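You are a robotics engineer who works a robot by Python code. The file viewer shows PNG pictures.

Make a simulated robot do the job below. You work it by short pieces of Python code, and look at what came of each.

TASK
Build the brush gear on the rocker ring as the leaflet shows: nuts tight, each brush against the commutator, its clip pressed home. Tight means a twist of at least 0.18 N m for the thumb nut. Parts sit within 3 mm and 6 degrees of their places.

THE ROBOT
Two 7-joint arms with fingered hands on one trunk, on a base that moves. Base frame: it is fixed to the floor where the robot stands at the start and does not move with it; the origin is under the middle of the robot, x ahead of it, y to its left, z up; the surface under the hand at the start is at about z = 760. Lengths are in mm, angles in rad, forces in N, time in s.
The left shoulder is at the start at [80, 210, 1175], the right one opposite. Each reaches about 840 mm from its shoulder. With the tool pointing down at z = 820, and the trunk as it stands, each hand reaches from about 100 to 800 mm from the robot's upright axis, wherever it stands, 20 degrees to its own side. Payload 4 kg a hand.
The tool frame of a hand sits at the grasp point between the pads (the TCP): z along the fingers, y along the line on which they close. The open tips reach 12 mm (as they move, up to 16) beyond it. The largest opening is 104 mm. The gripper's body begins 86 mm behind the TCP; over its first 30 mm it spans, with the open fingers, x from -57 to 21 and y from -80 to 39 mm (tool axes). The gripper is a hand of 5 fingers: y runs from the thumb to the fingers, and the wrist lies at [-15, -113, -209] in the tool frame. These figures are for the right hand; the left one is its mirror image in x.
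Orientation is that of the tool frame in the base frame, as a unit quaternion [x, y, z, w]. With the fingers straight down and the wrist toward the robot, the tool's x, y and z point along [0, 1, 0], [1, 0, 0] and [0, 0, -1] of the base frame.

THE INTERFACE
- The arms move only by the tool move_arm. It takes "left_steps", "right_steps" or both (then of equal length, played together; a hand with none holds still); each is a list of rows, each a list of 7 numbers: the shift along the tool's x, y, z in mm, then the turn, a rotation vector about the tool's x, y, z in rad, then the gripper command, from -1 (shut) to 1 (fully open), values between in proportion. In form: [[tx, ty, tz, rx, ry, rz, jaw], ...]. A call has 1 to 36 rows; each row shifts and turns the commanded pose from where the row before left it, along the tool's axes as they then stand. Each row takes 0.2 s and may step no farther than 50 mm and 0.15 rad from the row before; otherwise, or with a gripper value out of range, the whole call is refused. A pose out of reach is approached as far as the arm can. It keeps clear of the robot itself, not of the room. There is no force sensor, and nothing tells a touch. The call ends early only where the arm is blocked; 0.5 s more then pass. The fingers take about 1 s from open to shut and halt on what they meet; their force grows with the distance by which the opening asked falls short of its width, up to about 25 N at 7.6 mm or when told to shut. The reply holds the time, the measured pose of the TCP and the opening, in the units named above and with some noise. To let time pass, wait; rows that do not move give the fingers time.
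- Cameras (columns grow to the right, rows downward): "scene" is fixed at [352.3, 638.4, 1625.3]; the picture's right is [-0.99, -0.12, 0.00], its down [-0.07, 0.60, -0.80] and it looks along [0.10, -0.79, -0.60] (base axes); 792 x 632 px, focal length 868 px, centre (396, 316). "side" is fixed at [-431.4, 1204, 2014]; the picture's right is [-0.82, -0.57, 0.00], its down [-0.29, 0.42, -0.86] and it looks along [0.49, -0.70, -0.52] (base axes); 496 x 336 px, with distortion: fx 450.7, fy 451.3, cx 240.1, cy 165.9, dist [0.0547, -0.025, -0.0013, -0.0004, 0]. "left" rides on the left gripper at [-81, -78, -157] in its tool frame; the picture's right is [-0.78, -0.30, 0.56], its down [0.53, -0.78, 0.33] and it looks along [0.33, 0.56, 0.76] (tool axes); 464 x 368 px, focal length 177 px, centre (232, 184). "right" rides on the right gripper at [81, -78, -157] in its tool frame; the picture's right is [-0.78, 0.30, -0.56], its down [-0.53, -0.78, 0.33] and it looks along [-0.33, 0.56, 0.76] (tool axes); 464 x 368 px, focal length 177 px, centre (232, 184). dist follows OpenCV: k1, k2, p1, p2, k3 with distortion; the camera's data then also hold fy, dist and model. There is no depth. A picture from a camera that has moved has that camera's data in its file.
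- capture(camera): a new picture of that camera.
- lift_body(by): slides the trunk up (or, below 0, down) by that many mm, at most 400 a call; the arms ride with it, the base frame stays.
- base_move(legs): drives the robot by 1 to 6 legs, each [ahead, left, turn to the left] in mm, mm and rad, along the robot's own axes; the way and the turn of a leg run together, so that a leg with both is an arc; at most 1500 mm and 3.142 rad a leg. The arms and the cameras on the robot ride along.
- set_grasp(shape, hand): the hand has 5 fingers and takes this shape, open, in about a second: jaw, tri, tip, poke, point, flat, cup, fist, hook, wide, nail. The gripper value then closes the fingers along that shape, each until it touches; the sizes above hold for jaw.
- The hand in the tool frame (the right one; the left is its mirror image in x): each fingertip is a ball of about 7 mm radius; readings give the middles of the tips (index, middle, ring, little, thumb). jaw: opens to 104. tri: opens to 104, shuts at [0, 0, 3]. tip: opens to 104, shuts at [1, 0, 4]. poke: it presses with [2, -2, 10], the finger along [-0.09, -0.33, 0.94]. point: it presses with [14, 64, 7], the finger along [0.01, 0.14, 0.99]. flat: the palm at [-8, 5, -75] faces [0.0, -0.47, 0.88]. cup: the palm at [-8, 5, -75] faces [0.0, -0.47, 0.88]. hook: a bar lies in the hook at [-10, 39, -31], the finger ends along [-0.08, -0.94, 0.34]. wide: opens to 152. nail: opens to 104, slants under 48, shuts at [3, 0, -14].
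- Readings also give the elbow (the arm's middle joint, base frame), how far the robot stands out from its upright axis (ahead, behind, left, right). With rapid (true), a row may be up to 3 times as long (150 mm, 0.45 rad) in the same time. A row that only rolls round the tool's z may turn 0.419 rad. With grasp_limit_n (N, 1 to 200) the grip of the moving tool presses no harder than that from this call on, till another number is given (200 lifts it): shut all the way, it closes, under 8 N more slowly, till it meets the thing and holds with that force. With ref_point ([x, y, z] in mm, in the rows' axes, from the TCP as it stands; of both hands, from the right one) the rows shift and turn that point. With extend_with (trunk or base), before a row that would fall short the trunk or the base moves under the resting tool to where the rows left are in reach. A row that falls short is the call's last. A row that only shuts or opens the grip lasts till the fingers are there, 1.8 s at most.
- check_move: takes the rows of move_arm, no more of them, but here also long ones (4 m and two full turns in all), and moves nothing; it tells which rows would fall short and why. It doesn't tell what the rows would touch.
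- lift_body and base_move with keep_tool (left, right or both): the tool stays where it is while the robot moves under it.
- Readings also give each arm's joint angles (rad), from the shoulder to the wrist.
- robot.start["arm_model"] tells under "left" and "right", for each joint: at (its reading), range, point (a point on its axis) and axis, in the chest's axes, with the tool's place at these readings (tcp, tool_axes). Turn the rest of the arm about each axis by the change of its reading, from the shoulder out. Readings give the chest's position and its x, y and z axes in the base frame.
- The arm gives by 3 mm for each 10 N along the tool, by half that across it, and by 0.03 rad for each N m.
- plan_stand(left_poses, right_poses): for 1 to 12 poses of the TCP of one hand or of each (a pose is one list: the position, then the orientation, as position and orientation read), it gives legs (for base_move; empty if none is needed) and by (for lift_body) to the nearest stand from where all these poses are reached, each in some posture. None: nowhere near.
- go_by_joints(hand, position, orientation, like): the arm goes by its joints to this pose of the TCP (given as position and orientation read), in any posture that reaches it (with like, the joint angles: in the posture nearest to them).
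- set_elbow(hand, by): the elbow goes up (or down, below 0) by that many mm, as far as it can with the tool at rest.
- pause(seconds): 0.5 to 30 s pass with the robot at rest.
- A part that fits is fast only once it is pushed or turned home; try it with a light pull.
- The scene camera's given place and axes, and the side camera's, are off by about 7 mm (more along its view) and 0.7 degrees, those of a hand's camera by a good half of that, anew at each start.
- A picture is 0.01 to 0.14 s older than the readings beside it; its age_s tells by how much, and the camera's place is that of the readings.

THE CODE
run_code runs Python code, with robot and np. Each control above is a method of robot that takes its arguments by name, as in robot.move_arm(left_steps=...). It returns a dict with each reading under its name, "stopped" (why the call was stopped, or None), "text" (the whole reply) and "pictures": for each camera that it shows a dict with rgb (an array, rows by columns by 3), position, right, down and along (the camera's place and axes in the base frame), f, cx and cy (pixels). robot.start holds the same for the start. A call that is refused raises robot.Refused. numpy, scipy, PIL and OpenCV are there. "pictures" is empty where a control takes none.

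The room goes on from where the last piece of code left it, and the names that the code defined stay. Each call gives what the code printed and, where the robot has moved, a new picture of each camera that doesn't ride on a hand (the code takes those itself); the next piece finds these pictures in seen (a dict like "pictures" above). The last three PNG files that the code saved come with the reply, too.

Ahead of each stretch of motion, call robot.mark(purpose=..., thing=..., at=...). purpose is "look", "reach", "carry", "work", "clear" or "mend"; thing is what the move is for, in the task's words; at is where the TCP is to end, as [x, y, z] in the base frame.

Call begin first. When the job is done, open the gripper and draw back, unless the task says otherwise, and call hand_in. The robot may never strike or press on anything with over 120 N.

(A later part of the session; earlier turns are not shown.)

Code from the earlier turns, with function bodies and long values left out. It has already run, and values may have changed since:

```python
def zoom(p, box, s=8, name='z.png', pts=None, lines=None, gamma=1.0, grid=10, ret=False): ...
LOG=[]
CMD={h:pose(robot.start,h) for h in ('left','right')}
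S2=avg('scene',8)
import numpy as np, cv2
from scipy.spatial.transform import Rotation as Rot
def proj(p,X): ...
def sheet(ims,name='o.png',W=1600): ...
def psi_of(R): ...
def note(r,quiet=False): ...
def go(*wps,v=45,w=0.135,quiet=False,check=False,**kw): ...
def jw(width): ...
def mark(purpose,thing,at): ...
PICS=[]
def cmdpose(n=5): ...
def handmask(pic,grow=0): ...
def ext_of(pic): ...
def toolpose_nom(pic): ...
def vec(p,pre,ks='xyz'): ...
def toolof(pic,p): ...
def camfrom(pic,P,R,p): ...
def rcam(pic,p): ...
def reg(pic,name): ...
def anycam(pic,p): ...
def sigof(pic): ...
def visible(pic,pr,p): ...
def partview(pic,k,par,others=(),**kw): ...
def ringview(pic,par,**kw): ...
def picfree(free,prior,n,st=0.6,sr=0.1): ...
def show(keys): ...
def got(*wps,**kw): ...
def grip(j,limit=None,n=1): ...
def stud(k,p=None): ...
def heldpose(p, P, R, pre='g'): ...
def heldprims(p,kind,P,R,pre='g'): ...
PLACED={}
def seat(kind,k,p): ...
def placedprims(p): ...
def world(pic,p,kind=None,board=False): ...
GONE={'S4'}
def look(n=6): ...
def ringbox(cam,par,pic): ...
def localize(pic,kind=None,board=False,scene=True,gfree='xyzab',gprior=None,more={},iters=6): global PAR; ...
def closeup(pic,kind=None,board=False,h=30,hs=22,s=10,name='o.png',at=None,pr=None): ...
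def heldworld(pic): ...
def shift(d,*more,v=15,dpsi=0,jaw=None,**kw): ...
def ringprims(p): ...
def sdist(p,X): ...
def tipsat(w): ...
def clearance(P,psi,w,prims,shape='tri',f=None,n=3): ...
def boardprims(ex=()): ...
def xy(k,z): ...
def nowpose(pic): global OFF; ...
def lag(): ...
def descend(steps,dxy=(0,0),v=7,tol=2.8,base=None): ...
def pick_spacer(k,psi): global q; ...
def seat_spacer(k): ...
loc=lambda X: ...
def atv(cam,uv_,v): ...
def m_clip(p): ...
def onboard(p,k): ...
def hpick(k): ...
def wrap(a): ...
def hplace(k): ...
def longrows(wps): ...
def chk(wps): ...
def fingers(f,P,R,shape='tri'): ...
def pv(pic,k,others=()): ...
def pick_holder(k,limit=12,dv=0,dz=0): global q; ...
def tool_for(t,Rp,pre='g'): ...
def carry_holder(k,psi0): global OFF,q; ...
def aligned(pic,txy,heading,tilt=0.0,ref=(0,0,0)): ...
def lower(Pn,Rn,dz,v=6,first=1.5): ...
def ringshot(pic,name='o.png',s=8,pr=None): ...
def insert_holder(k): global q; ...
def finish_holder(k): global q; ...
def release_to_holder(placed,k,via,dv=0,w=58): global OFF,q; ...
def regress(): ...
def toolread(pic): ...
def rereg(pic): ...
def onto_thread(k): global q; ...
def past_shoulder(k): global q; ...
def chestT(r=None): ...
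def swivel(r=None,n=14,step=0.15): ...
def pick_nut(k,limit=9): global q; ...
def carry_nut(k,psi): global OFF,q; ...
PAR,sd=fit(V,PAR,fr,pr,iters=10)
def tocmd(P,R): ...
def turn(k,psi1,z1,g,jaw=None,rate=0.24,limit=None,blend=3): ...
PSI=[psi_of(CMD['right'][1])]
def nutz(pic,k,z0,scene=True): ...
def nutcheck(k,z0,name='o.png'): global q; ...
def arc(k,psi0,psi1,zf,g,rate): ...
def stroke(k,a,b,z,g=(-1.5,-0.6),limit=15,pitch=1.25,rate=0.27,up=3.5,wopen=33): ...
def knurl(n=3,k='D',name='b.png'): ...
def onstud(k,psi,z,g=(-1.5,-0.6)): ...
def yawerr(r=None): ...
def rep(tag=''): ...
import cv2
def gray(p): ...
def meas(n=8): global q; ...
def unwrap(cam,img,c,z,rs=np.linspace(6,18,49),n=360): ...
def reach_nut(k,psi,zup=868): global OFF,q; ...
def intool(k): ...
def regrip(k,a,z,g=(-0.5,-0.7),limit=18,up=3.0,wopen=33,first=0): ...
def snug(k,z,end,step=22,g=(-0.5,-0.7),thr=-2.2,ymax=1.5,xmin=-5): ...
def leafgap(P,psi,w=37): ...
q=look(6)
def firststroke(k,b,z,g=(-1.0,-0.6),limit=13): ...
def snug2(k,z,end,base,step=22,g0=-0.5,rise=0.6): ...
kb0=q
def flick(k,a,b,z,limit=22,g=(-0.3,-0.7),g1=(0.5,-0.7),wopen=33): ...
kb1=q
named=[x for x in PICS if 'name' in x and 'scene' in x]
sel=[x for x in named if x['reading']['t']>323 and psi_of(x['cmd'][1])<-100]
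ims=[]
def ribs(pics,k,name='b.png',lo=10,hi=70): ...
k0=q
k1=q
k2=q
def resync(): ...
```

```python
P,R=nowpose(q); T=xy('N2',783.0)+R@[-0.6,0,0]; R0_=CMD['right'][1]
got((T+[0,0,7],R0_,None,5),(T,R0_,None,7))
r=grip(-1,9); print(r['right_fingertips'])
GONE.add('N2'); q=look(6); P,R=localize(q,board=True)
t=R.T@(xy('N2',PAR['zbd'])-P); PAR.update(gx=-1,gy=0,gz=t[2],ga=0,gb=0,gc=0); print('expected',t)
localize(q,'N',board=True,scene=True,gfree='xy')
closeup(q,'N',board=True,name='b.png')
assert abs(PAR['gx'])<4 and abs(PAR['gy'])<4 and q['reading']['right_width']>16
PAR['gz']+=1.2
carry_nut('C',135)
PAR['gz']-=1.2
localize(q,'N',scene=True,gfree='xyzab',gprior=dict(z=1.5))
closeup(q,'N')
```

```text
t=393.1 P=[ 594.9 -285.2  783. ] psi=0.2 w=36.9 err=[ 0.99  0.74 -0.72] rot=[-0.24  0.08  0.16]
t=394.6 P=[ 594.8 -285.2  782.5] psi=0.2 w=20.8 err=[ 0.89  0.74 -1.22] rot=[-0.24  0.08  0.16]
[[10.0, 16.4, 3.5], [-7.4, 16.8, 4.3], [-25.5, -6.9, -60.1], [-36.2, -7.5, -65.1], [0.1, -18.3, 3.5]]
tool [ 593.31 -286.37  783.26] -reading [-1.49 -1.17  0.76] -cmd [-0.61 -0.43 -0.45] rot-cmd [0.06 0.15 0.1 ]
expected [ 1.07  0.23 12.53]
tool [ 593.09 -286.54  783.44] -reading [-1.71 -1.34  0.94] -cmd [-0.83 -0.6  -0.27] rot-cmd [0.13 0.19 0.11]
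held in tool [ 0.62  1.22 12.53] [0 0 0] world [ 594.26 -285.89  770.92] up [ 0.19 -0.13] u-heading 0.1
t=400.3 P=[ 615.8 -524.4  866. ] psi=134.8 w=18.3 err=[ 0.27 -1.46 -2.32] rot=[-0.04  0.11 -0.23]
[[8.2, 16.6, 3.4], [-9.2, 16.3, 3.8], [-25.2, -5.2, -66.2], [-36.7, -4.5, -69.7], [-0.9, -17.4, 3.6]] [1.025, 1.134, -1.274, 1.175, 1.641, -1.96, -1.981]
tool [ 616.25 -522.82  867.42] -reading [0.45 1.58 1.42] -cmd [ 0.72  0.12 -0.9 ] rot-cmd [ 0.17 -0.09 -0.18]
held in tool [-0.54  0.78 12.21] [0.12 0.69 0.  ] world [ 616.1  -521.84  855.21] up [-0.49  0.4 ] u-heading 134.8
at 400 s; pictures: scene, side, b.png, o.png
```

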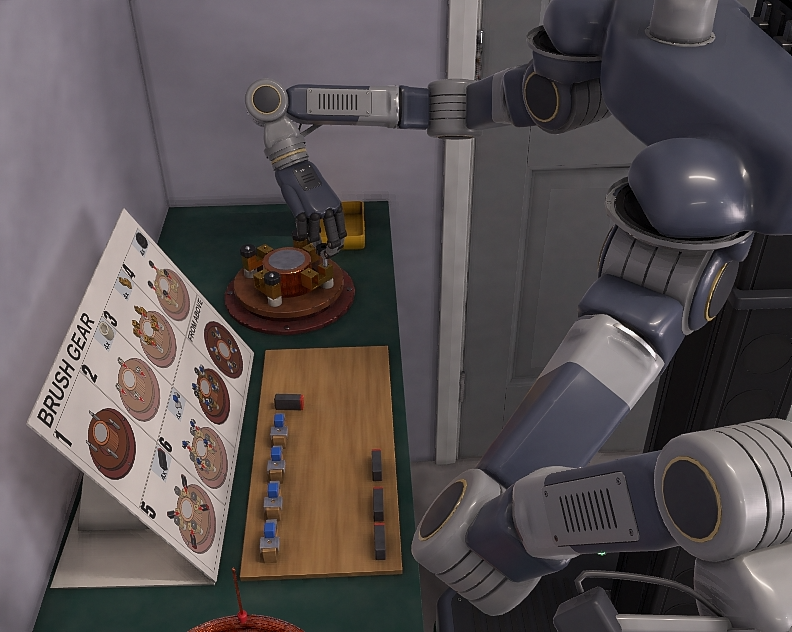

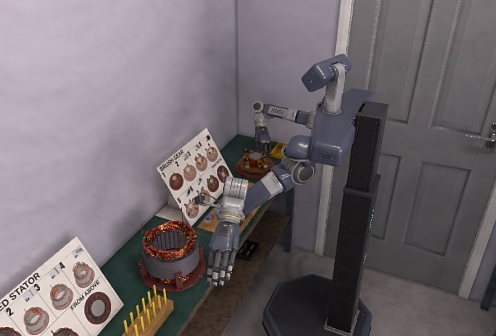

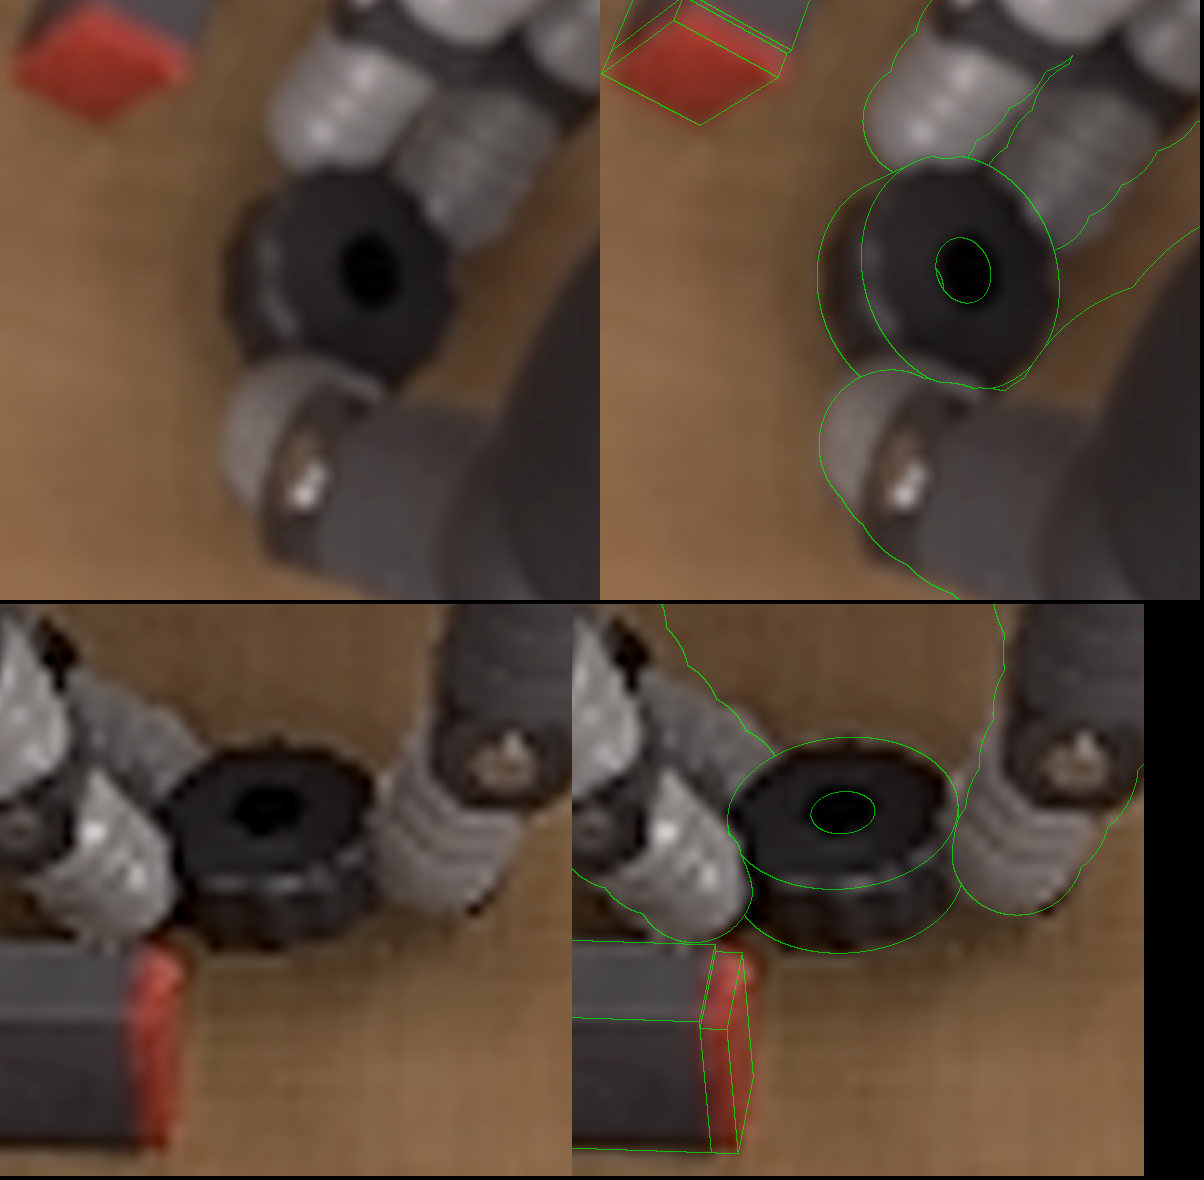

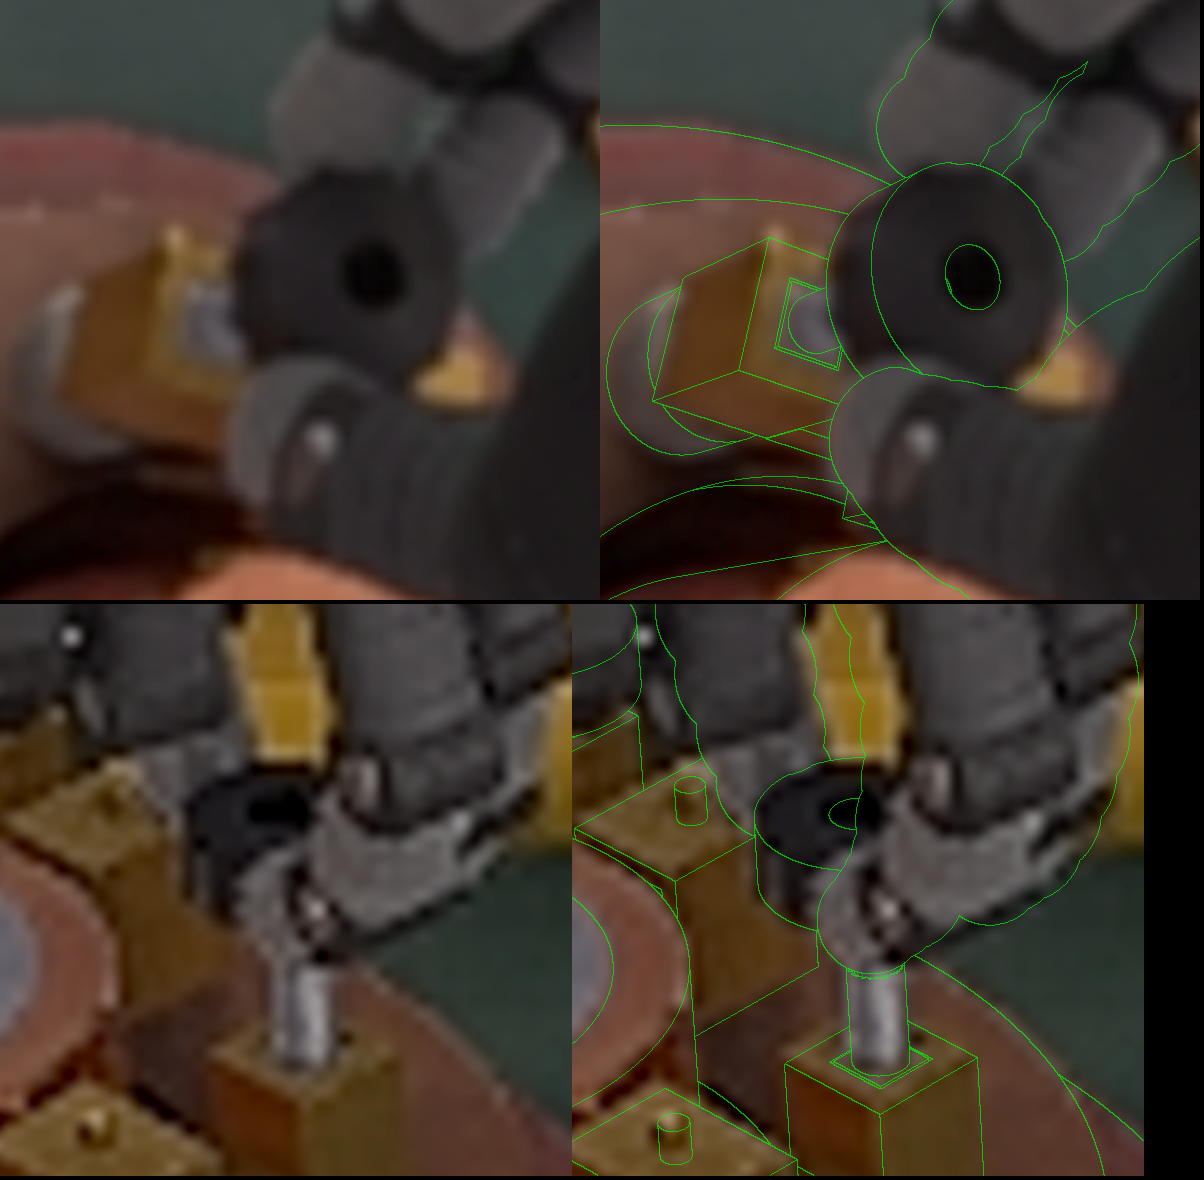

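```python
Pc,Rc,z=aligned(q,stud('C'),None); d=Pc-CMD['right'][0]; print(d,z)
l0=lag()[2]
shift([d[0],d[1],-2],[0,0,-3.5],[0,0,-4],v=4)
q=look(6); P,R=localize(q,'N',scene=True,gfree='xyzab',gprior=dict(z=1.5)); t,_=heldworld(q); print(lag()[2]-l0, q['reading']['right_fingertips'])
closeup(q,'N',name='b.png')
assert t[2]<847.3 and np.linalg.norm(t[:2]-stud('C')[:2])<1.3
shift([0,0,-4],[0,0,-(t[2]-837.6-4)],v=5); print(lag()[2]-l0)
mark('work','thumb nut',stud('C')+[0,0,850])
PSI[0]=135; print(chk([(onstud('C',p,851),p) for p in (60,0,-60,-100,-125)]))
r=turn('C',-125,CMD['right'][0][2]-1.2,g=(-0.5,-0.3),limit=12); print(r['right_fingertips'],r['right_joint angles'],r['right_elbow'])
ZN=[nutcheck('C',837.5)]; print(intool('C'))
```

```text
[-1.37  1.02  0.  ] 855.2113690478072
t=401.3 P=[ 615.6 -521.4  858.7] psi=134.8 w=18.3 err=[ 1.44  0.52 -0.12] rot=[-0.04  0.11 -0.23]
tool [ 615.   -521.48  858.76] -reading [-0.6  -0.08  0.06] -cmd [ 0.84  0.44 -0.06] rot-cmd [ 0.16 -0.04 -0.2 ]
held in tool [-0.53  0.74 12.35] [0.2  0.81 0.  ] world [ 614.86 -520.55  846.41] up [-0.46  0.55] u-heading 134.8
2.2000000000000455 [[8.2, 16.6, 3.4], [-9.2, 16.3, 3.8], [-25.2, -5.2, -66.2], [-36.7, -4.5, -69.7], [-0.9, -17.4, 3.6]]
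t=402.1 P=[ 615.1 -522.3  850.8] psi=134.8 w=18.4 err=[ 0.94 -0.38  0.79] rot=[-0.15  0.06 -0.23]
3.111126024489863
every row is in reach
t=407.3 P=[ 616.3 -524.5  850.2] psi=-124.9 w=18.3 err=[ 0.82 -0.8   1.39] rot=[-0.14 -0.44  0.09]
[[8.3, 13.6, 3.3], [-9.0, 15.3, 3.8], [-25.2, -5.2, -66.2], [-36.7, -4.5, -69.7], [-0.6, -18.2, 3.5]] [-0.487, 0.754, 0.899, 1.428, -1.283, -2.007, 1.621] [403.3, -331.8, 952.0]
tool [ 615.65 -522.11  850.43] -reading [-0.65  2.39  0.23] -cmd [0.17 1.59 1.62] rot-cmd [ 0.   -0.2   0.12]
nut z [838.31, 838.58]
[-1.5 -0.5]
at 407 s; pictures: scene, side, b.png, o.png
```

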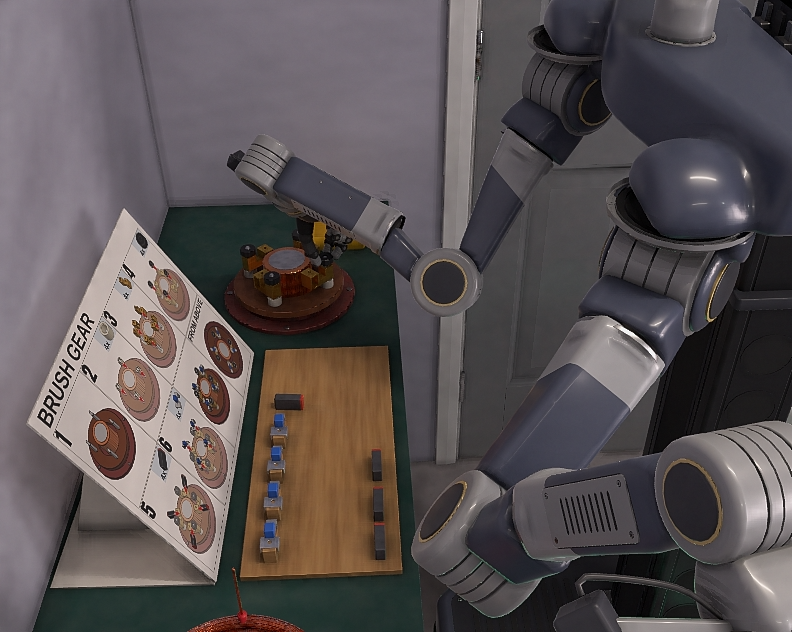

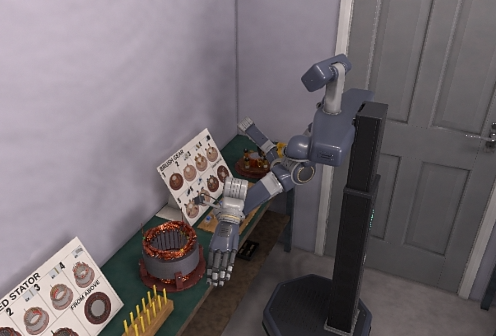

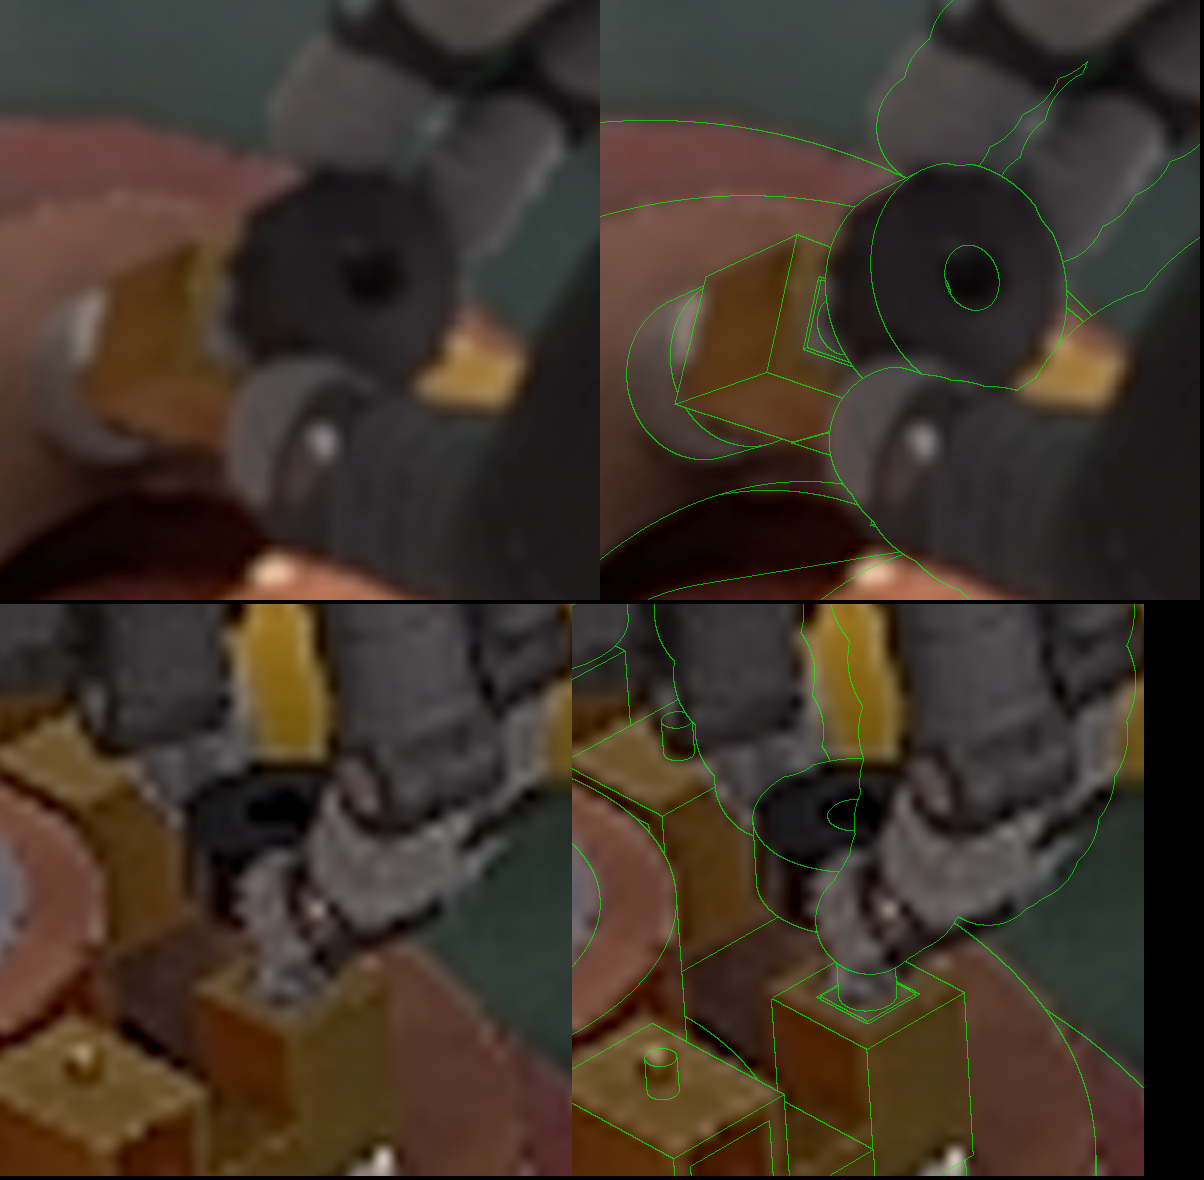

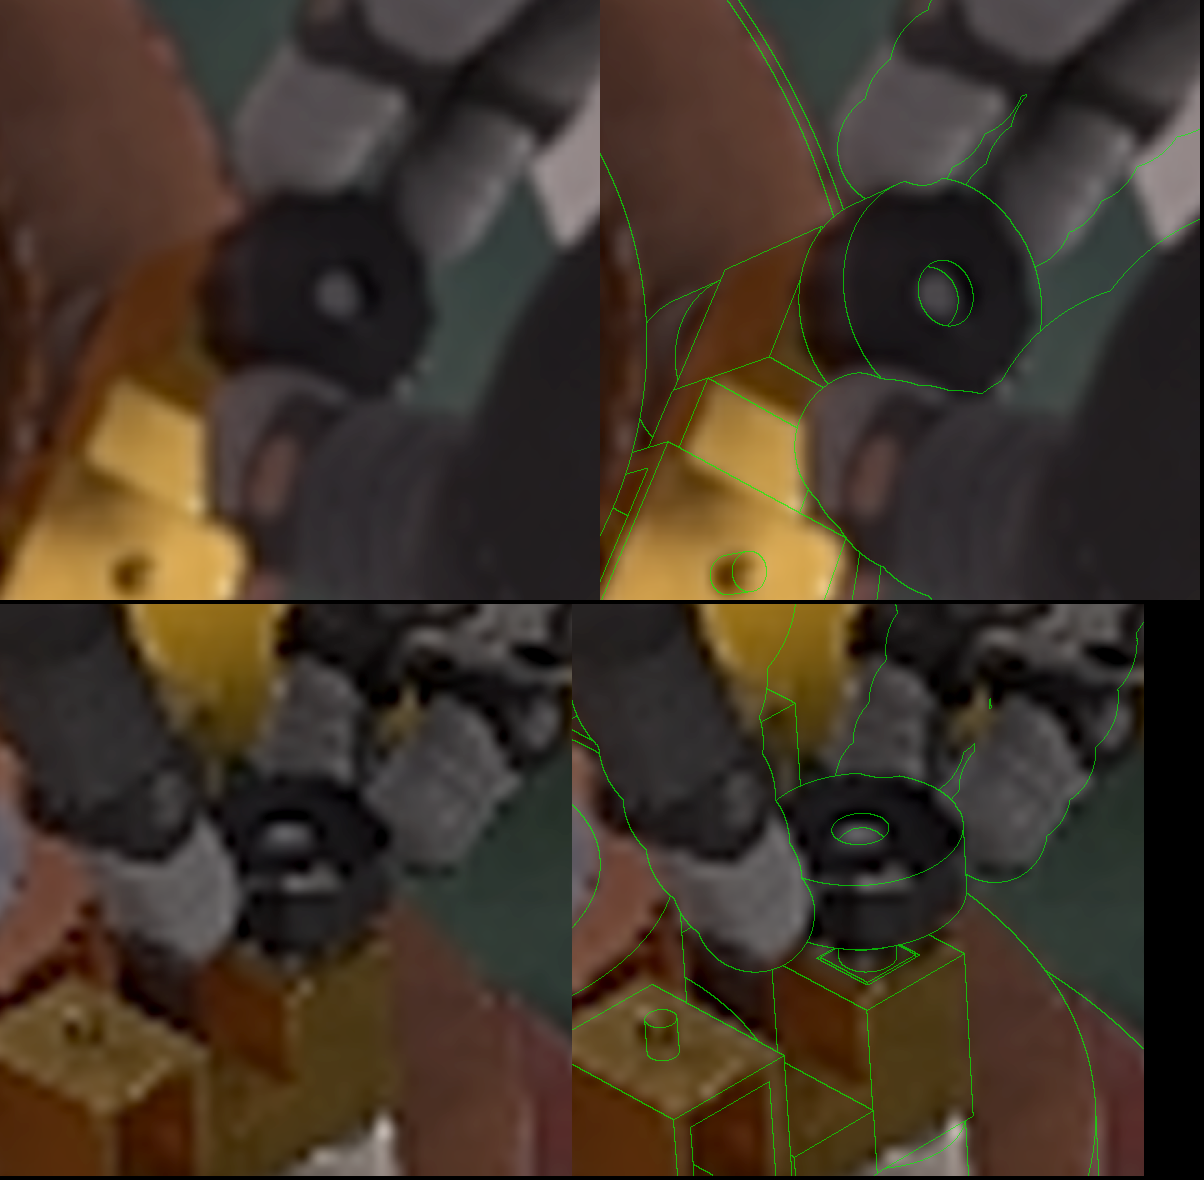

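```python
print(chk([(onstud('C',p,851),p) for p in (-100,-60,0,60,100,135)]))
for i in range(4):
    zz=np.mean(ZN[-1]); dz=toolof(q,PAR)[0][2]-CMD['right'][0][2] if i else -0.5
    if (zz-833.2)*250<260+110: break
    r=stroke('C',135,-125,zz+11.4-np.clip(dz,-4,0),g=(-0.4,-0.6),limit=14); ZN.append(nutcheck('C',zz-0.9)); print(intool('C'))
    if r['right_width']<15.5 or abs(r['right_fingertips'][4][0])>3: break
print(ZN)
```

```text
every row is in reach
t=418.4 P=[ 614.6 -525.1  848.8] psi=-124.9 w=18.9 err=[-0.62 -1.21 -0.14] rot=[-0.22  0.07  0.09]
[[9.0, 12.1, 4.6], [-9.2, 15.3, 3.4], [-25.2, -5.2, -66.2], [-37.3, -5.9, -71.1], [-1.1, -19.2, 3.2]] [-0.482, 0.747, 0.887, 1.424, -1.276, -2.014, 1.62]
tool [ 614.86 -522.56  849.35] -reading [0.26 2.54 0.55] -cmd [-0.36  1.34  0.41] rot-cmd [-0.04  0.25  0.27]
nut z [836.97, 837.9]
[-1.1 -1.4]
t=429.3 P=[ 617.8 -526.1  845.6] psi=-125.2 w=18.7 err=[ 2.58 -2.21 -1.83] rot=[-0.17 -0.55 -0.17]
[[7.2, 11.8, 3.5], [-9.2, 16.1, 3.1], [-25.0, -5.4, -64.2], [-37.0, -5.8, -69.5], [-1.4, -19.6, 2.8]] [-0.478, 0.744, 0.89, 1.424, -1.267, -2.005, 1.632]
tool [ 617.02 -523.54  846.73] -reading [-0.78  2.56  1.13] -cmd [ 1.8   0.35 -0.7 ] rot-cmd [ 0.05 -0.35 -0.01]
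nut z [836.36, 837.32]
[-3.5 -0.9]
t=439.7 P=[ 615.7 -525.   845.3] psi=-125.2 w=20.6 err=[ 0.48 -1.11 -2.24] rot=[-0.1  -0.33 -0.17]
[[8.3, 12.6, 3.5], [-9.2, 16.1, 3.1], [-25.0, -5.4, -64.2], [-37.1, -5.9, -71.5], [-0.8, -20.4, 3.3]] [-0.471, 0.738, 0.881, 1.421, -1.258, -2.012, 1.634]
tool [ 616.04 -523.35  845.9 ] -reading [0.34 1.65 0.6 ] -cmd [ 0.81  0.54 -1.64] rot-cmd [ 0.12 -0.15 -0.18]
nut z [834.88, 836.53]
[-2.5 -1.3]
t=450.3 P=[ 618.7 -525.9  844.3] psi=-124.9 w=17.1 err=[ 3.48 -2.01 -3.04] rot=[-0.25 -0.4   0.09]
[[8.8, 9.2, 3.5], [-8.4, 17.8, 4.2], [-24.7, -3.8, -65.5], [-37.2, -6.1, -69.8], [-1.2, -17.9, 3.1]] [-0.466, 0.735, 0.864, 1.417, -1.25, -2.016, 1.635]
tool [ 618.05 -523.46  844.7 ] -reading [-0.65  2.44  0.4 ] -cmd [ 2.83  0.43 -2.63] rot-cmd [-0.07 -0.06  0.27]
nut z [833.47, 834.99]
[-4.2 -0.3]
[[838.31, 838.58], [836.97, 837.9], [836.36, 837.32], [834.88, 836.53], [833.47, 834.99]]
at 450 s; pictures: scene, side, o.png
```

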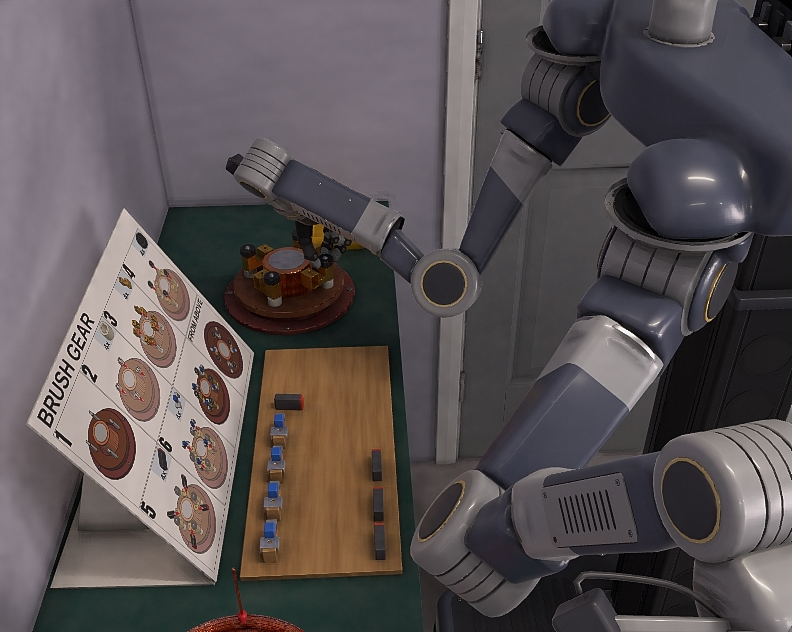

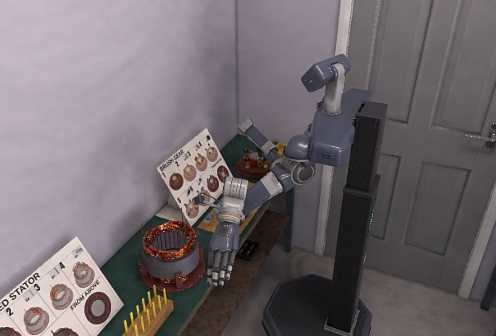

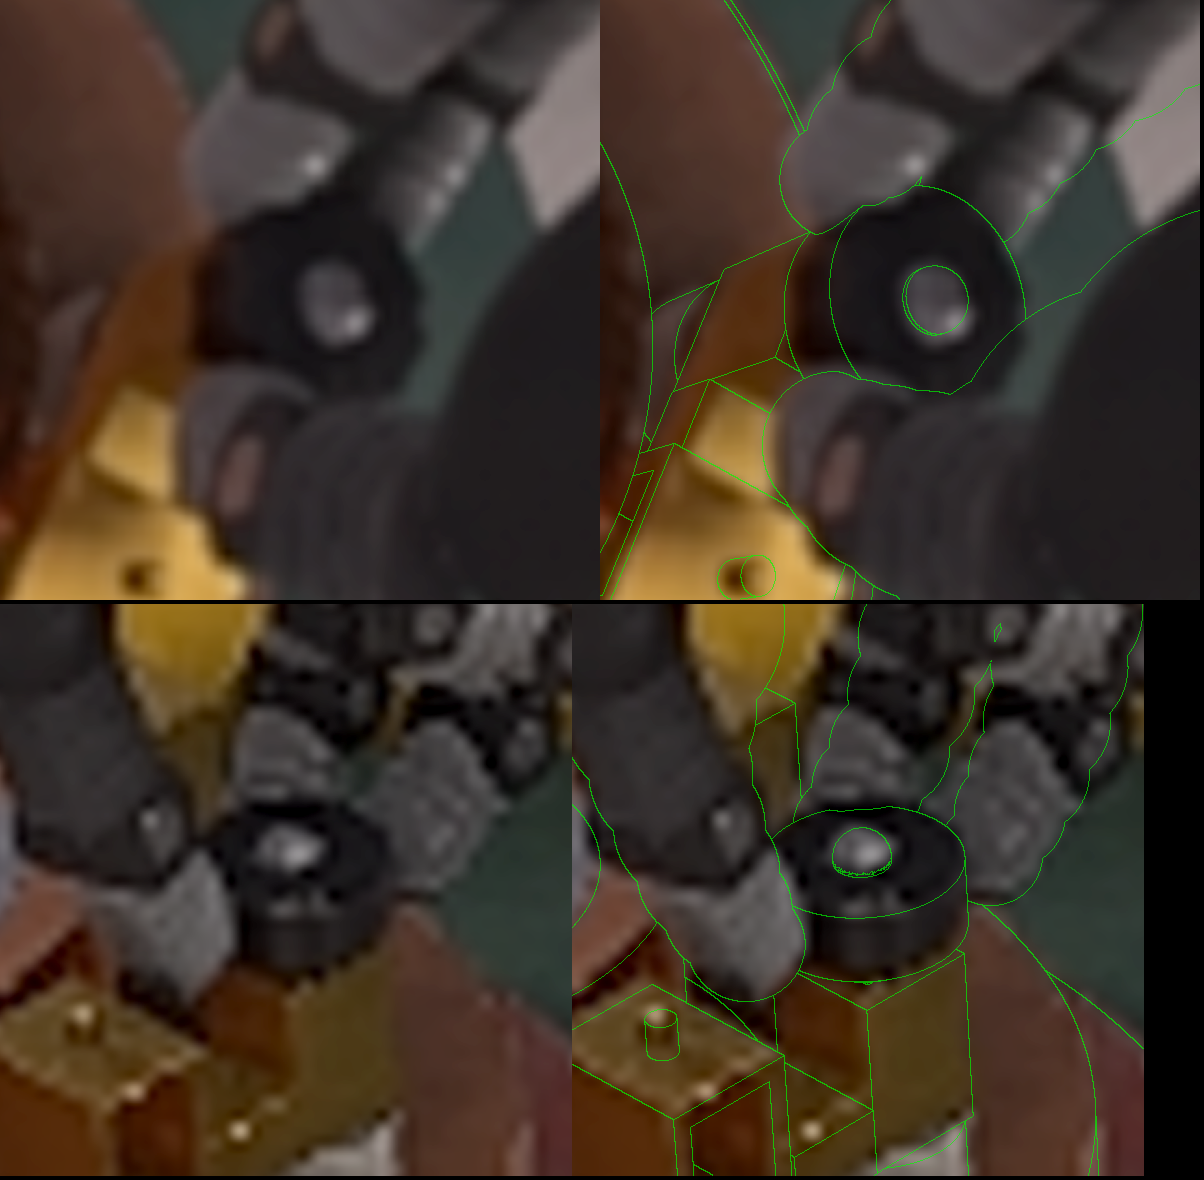

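```python
resync()
r=stroke('C',135,-125,846.6,g=(-0.2,-0.6),limit=15); ZN.append(nutcheck('C',833.5)); print(intool('C'),yawerr())
```

```text
resync [-0.17 -1.85 -2.78] [-0.03  0.01 -0.18] 0.26 14
t=460.8 P=[ 618.4 -530.   844.9] psi=-125.0 w=19.0 err=[ 3.34 -6.22 -0.3 ] rot=[-0.75 -0.48 -0.02]
[[8.0, 9.0, 2.0], [-8.3, 15.6, 3.0], [-24.8, -4.9, -64.9], [-37.1, -5.3, -69.8], [5.9, -14.7, 2.4]] [-0.469, 0.74, 0.876, 1.417, -1.267, -2.005, 1.634]
tool [ 618.86 -526.68  845.67] -reading [0.46 3.32 0.77] -cmd [ 3.8  -2.91  0.47] rot-cmd [-0.5  -0.23 -0.04]
nut z [834.38, 834.1]
[-6.8 -2.5] [-0.75 -0.48 -0.02]
at 461 s; pictures: scene, side, o.png
```

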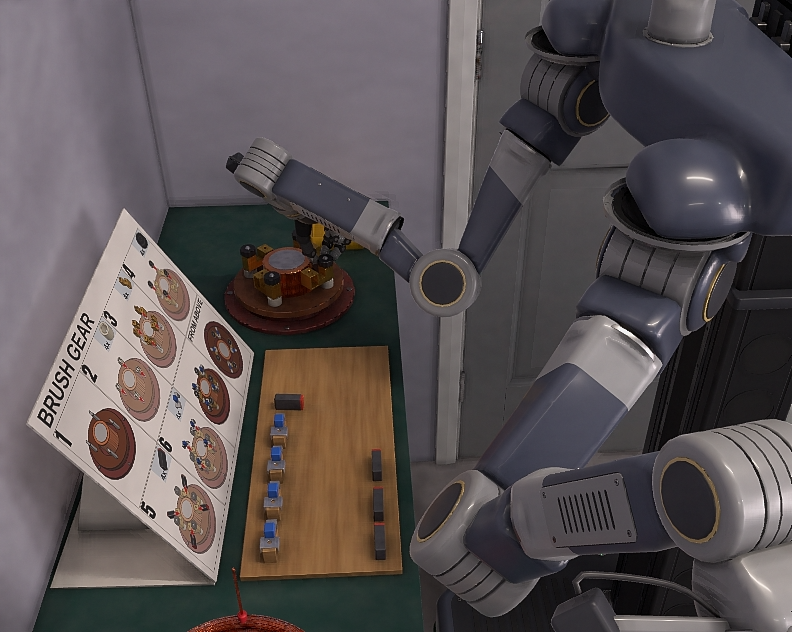

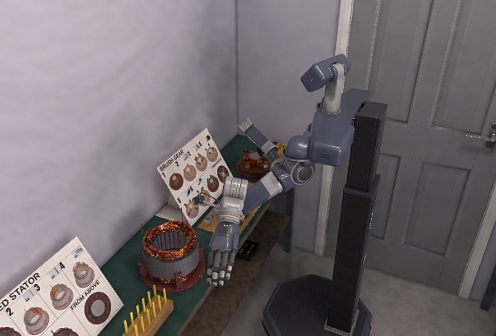

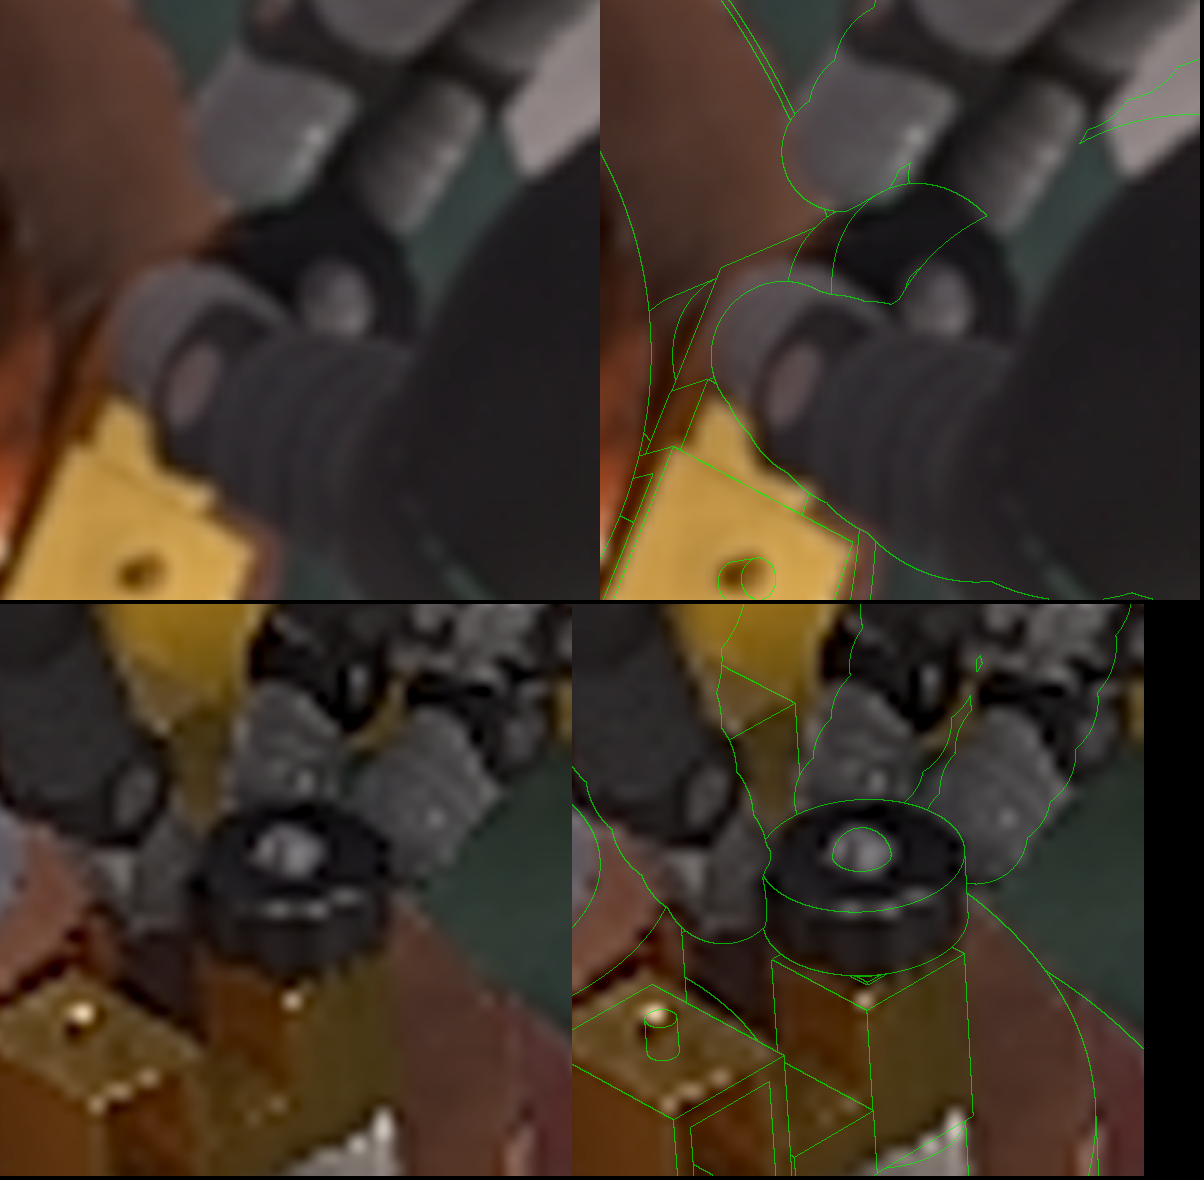

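```python
grip(jw(34)); meas(10); kc0=q; print(nutz(q,'C',834))
resync()
regrip('C',-10,846.6,g=(-0.2,-0.6),first=0,wopen=34)
def vyaw(): 
    P,R=toolof(q,PAR); return 0.7*np.degrees(Rot.from_matrix(R@CMD['right'][1].T).as_rotvec())[2]+0.3*yawerr()[2]
meas(4); base=vyaw(); print('base',base,intool('C'))
def snug3(k,z,end,base,step=20,gx=-0.2,rise=0.55):
    ys=[]; pics=[]
    while PSI[0]-step>=end:
        p=PSI[0]-step; go((onstud(k,p,z,(gx,-0.6)),p,None),quiet=True); PSI[0]=p; meas(6); pics.append(q)
        r=LOG[-1]; f=r['right_fingertips']; it=intool(k); ys.append(vyaw()); print('   w',r['right_width'],'nut in tool',it,'yaw %.2f'%ys[-1])
        gx=float(np.clip(gx+0.5*(-1.0-it[0]),-1,2.5))
        if f[4][0]<-3 or f[4][0]>3.2 or r['right_width']<13.5 or it[0]<-4.8: return 'fingers',pics
        if len(ys)>1 and ys[-1]-base>rise and ys[-2]-base>rise-0.15: return 'yaw',pics
    return None,pics
why,pics=snug3('C',846.4,-132,base); print(why)
ribs([kc0]+pics[-4:],'C')
```

```text
t=462.3 P=[ 615.7 -526.5  844.8] psi=-125.0 w=34.6 err=[ 0.64 -2.72 -0.4 ] rot=[-0.07  0.14 -0.02]
t 462.3 psi -125.0 vision rot [0.08 0.42 0.12] read yaw -0.02 off tool [ 0.15  0.25 -0.11] tips [[9.3, 23.6, 4.1], [-8.6, 23.4, 3.8], [-0.9, -25.8, 3.4]]
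[833.45, 834.07]
resync [ 0.47 -0.46 -0.75] [ 0.06 -0.02 -0.05] 0.29 14
 psi -10.0 rot err [-0.34 -0.13  0.02] lag [ 0.1 -2.3 -0.1] w 20.7 tips [[8.3, 15.3, 2.9], [-9.0, 15.1, 4.1], [0.6, -19.9, 3.0]] j [-0.634, 0.197, 1.117, 2.053, -0.063, -1.494, -0.209]
t 465.6 psi -10.0 vision rot [-0.41 -0.03  0.01] read yaw 0.02 off tool [-0.25  0.05 -0.42] tips [[8.3, 15.3, 2.9], [-9.0, 15.1, 4.1], [0.6, -19.9, 3.0]]
base 0.012946952465622153 [ 0.8 -1. ]
t 466.7 psi -30.0 vision rot [ 0.16 -0.04  0.31] read yaw 0.26 off tool [ 1.16 -0.02 -0.16] tips [[10.0, 12.5, 2.7], [-9.5, 13.9, 3.4], [-5.2, -19.0, 2.3]]
   w 17.1 nut in tool [-0.8 -1.5] yaw 0.30
fingers
at 467 s; pictures: scene, side, b.png
```

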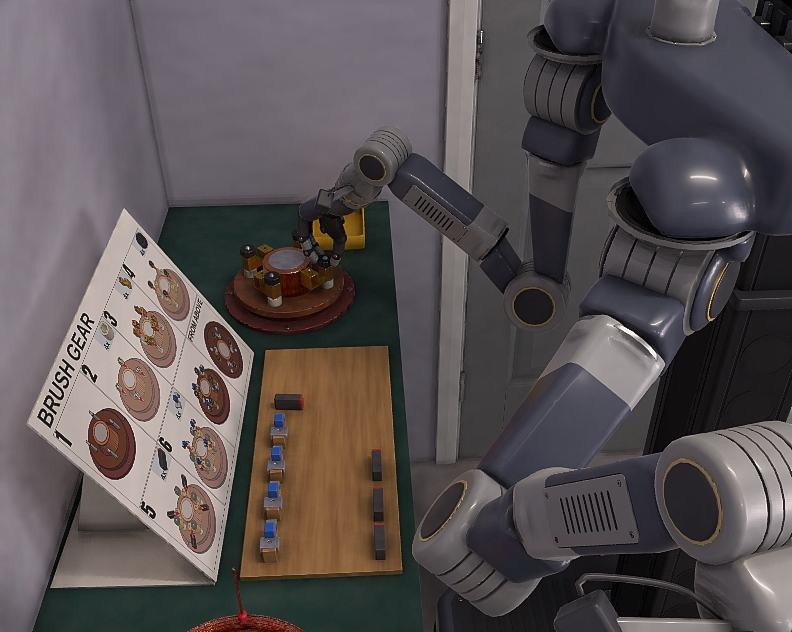

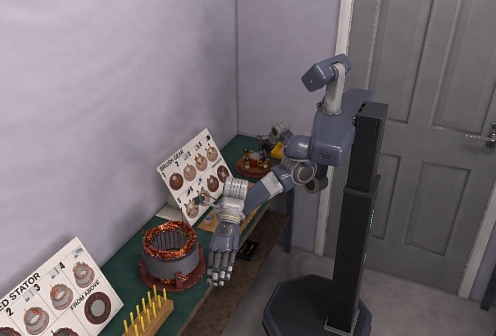

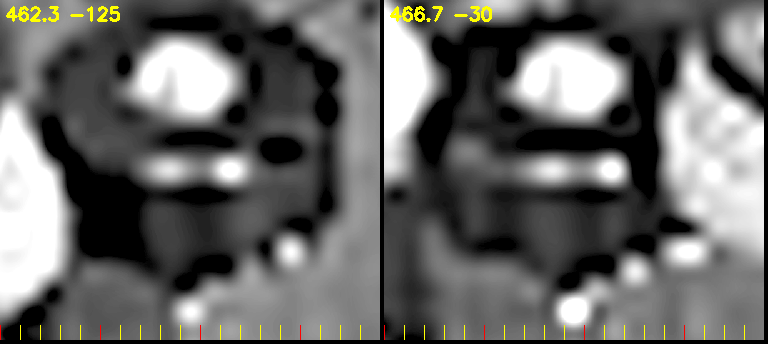

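```python
grip(jw(33)); 
go((onstud('C',-30,846.4,(-2.6,-0.6)),-30,None),quiet=True); meas(6); y_open=vyaw(); print(intool('C'))
grip(-1,21); meas(6); print(intool('C'),vyaw()); pics=[q]
for p,gx in ((-44,-0.3),(-54,1.2)):
    go((onstud('C',p,846.4,(gx,-0.6)),p,None),quiet=True); PSI[0]=p; meas(8); pics.append(q); y_held=vyaw(); it=intool('C'); f=LOG[-1]['right_fingertips']
    print('   w',LOG[-1]['right_width'],it,'yaw %.2f'%y_held)
    if y_held-y_open>0.6 or abs(f[4][0]-it[0])>4: break
grip(jw(33)); meas(8); pics.append(q); print('spring-back %.2f deg'%(y_held-vyaw()))
ribs([kc0]+pics,'C')
```

```text
t=468.2 P=[ 615.5 -523.3  845.4] psi=-29.9 w=34.6 err=[-0.37 -1.42 -1.  ] rot=[ 0.06 -0.1   0.1 ]
t 468.8 psi -30.0 vision rot [0.11 0.1  0.17] read yaw 0.10 off tool [-0.83  0.03 -0.82] tips [[8.6, 23.4, 4.4], [-8.3, 23.0, 3.8], [-0.9, -25.5, 3.2]]
[-1.2 -1.5]
t=470.1 P=[ 617.6 -521.5  846.6] psi=-29.9 w=21.8 err=[ 0.53 -1.69  0.2 ] rot=[ 0.06 -0.1   0.1 ]
t 470.1 psi -30.0 vision rot [0.04 0.04 0.13] read yaw 0.10 off tool [-0.8   0.43 -0.5 ] tips [[8.7, 11.6, 3.6], [-9.1, 16.4, 4.9], [0.4, -22.8, 2.5]]
[-1.2 -1.9] 0.1198800413583934
t 471.0 psi -44.0 vision rot [ 0.21 -0.04  0.6 ] read yaw 0.52 off tool [ 3.06 -0.94 -0.47] tips [[8.7, 10.8, 2.7], [-8.5, 15.0, 4.1], [-2.1, -20.4, 2.8]]
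   w 17.4 [-3.  -0.9] yaw 0.57
t 472.0 psi -54.0 vision rot [-0.03  0.02  0.55] read yaw 0.58 off tool [ 2.38 -1.8  -0.47] tips [[9.8, 12.3, 4.3], [-9.4, 14.1, 4.5], [-1.8, -18.7, 2.0]]
   w 17.0 [-1.  -0.3] yaw 0.56
t=473.5 P=[ 614.7 -524.3  847.2] psi=-53.8 w=31.6 err=[-0.16 -1.03  0.8 ] rot=[-0.07  0.22  0.22]
t 473.5 psi -54.0 vision rot [-0.07  0.31  0.13] read yaw 0.22 off tool [-0.69 -1.03 -0.5 ] tips [[8.7, 23.5, 3.9], [-9.2, 22.6, 4.5], [0.1, -24.6, 3.1]]
spring-back 0.40 deg
at 474 s; pictures: scene, side, b.png
```

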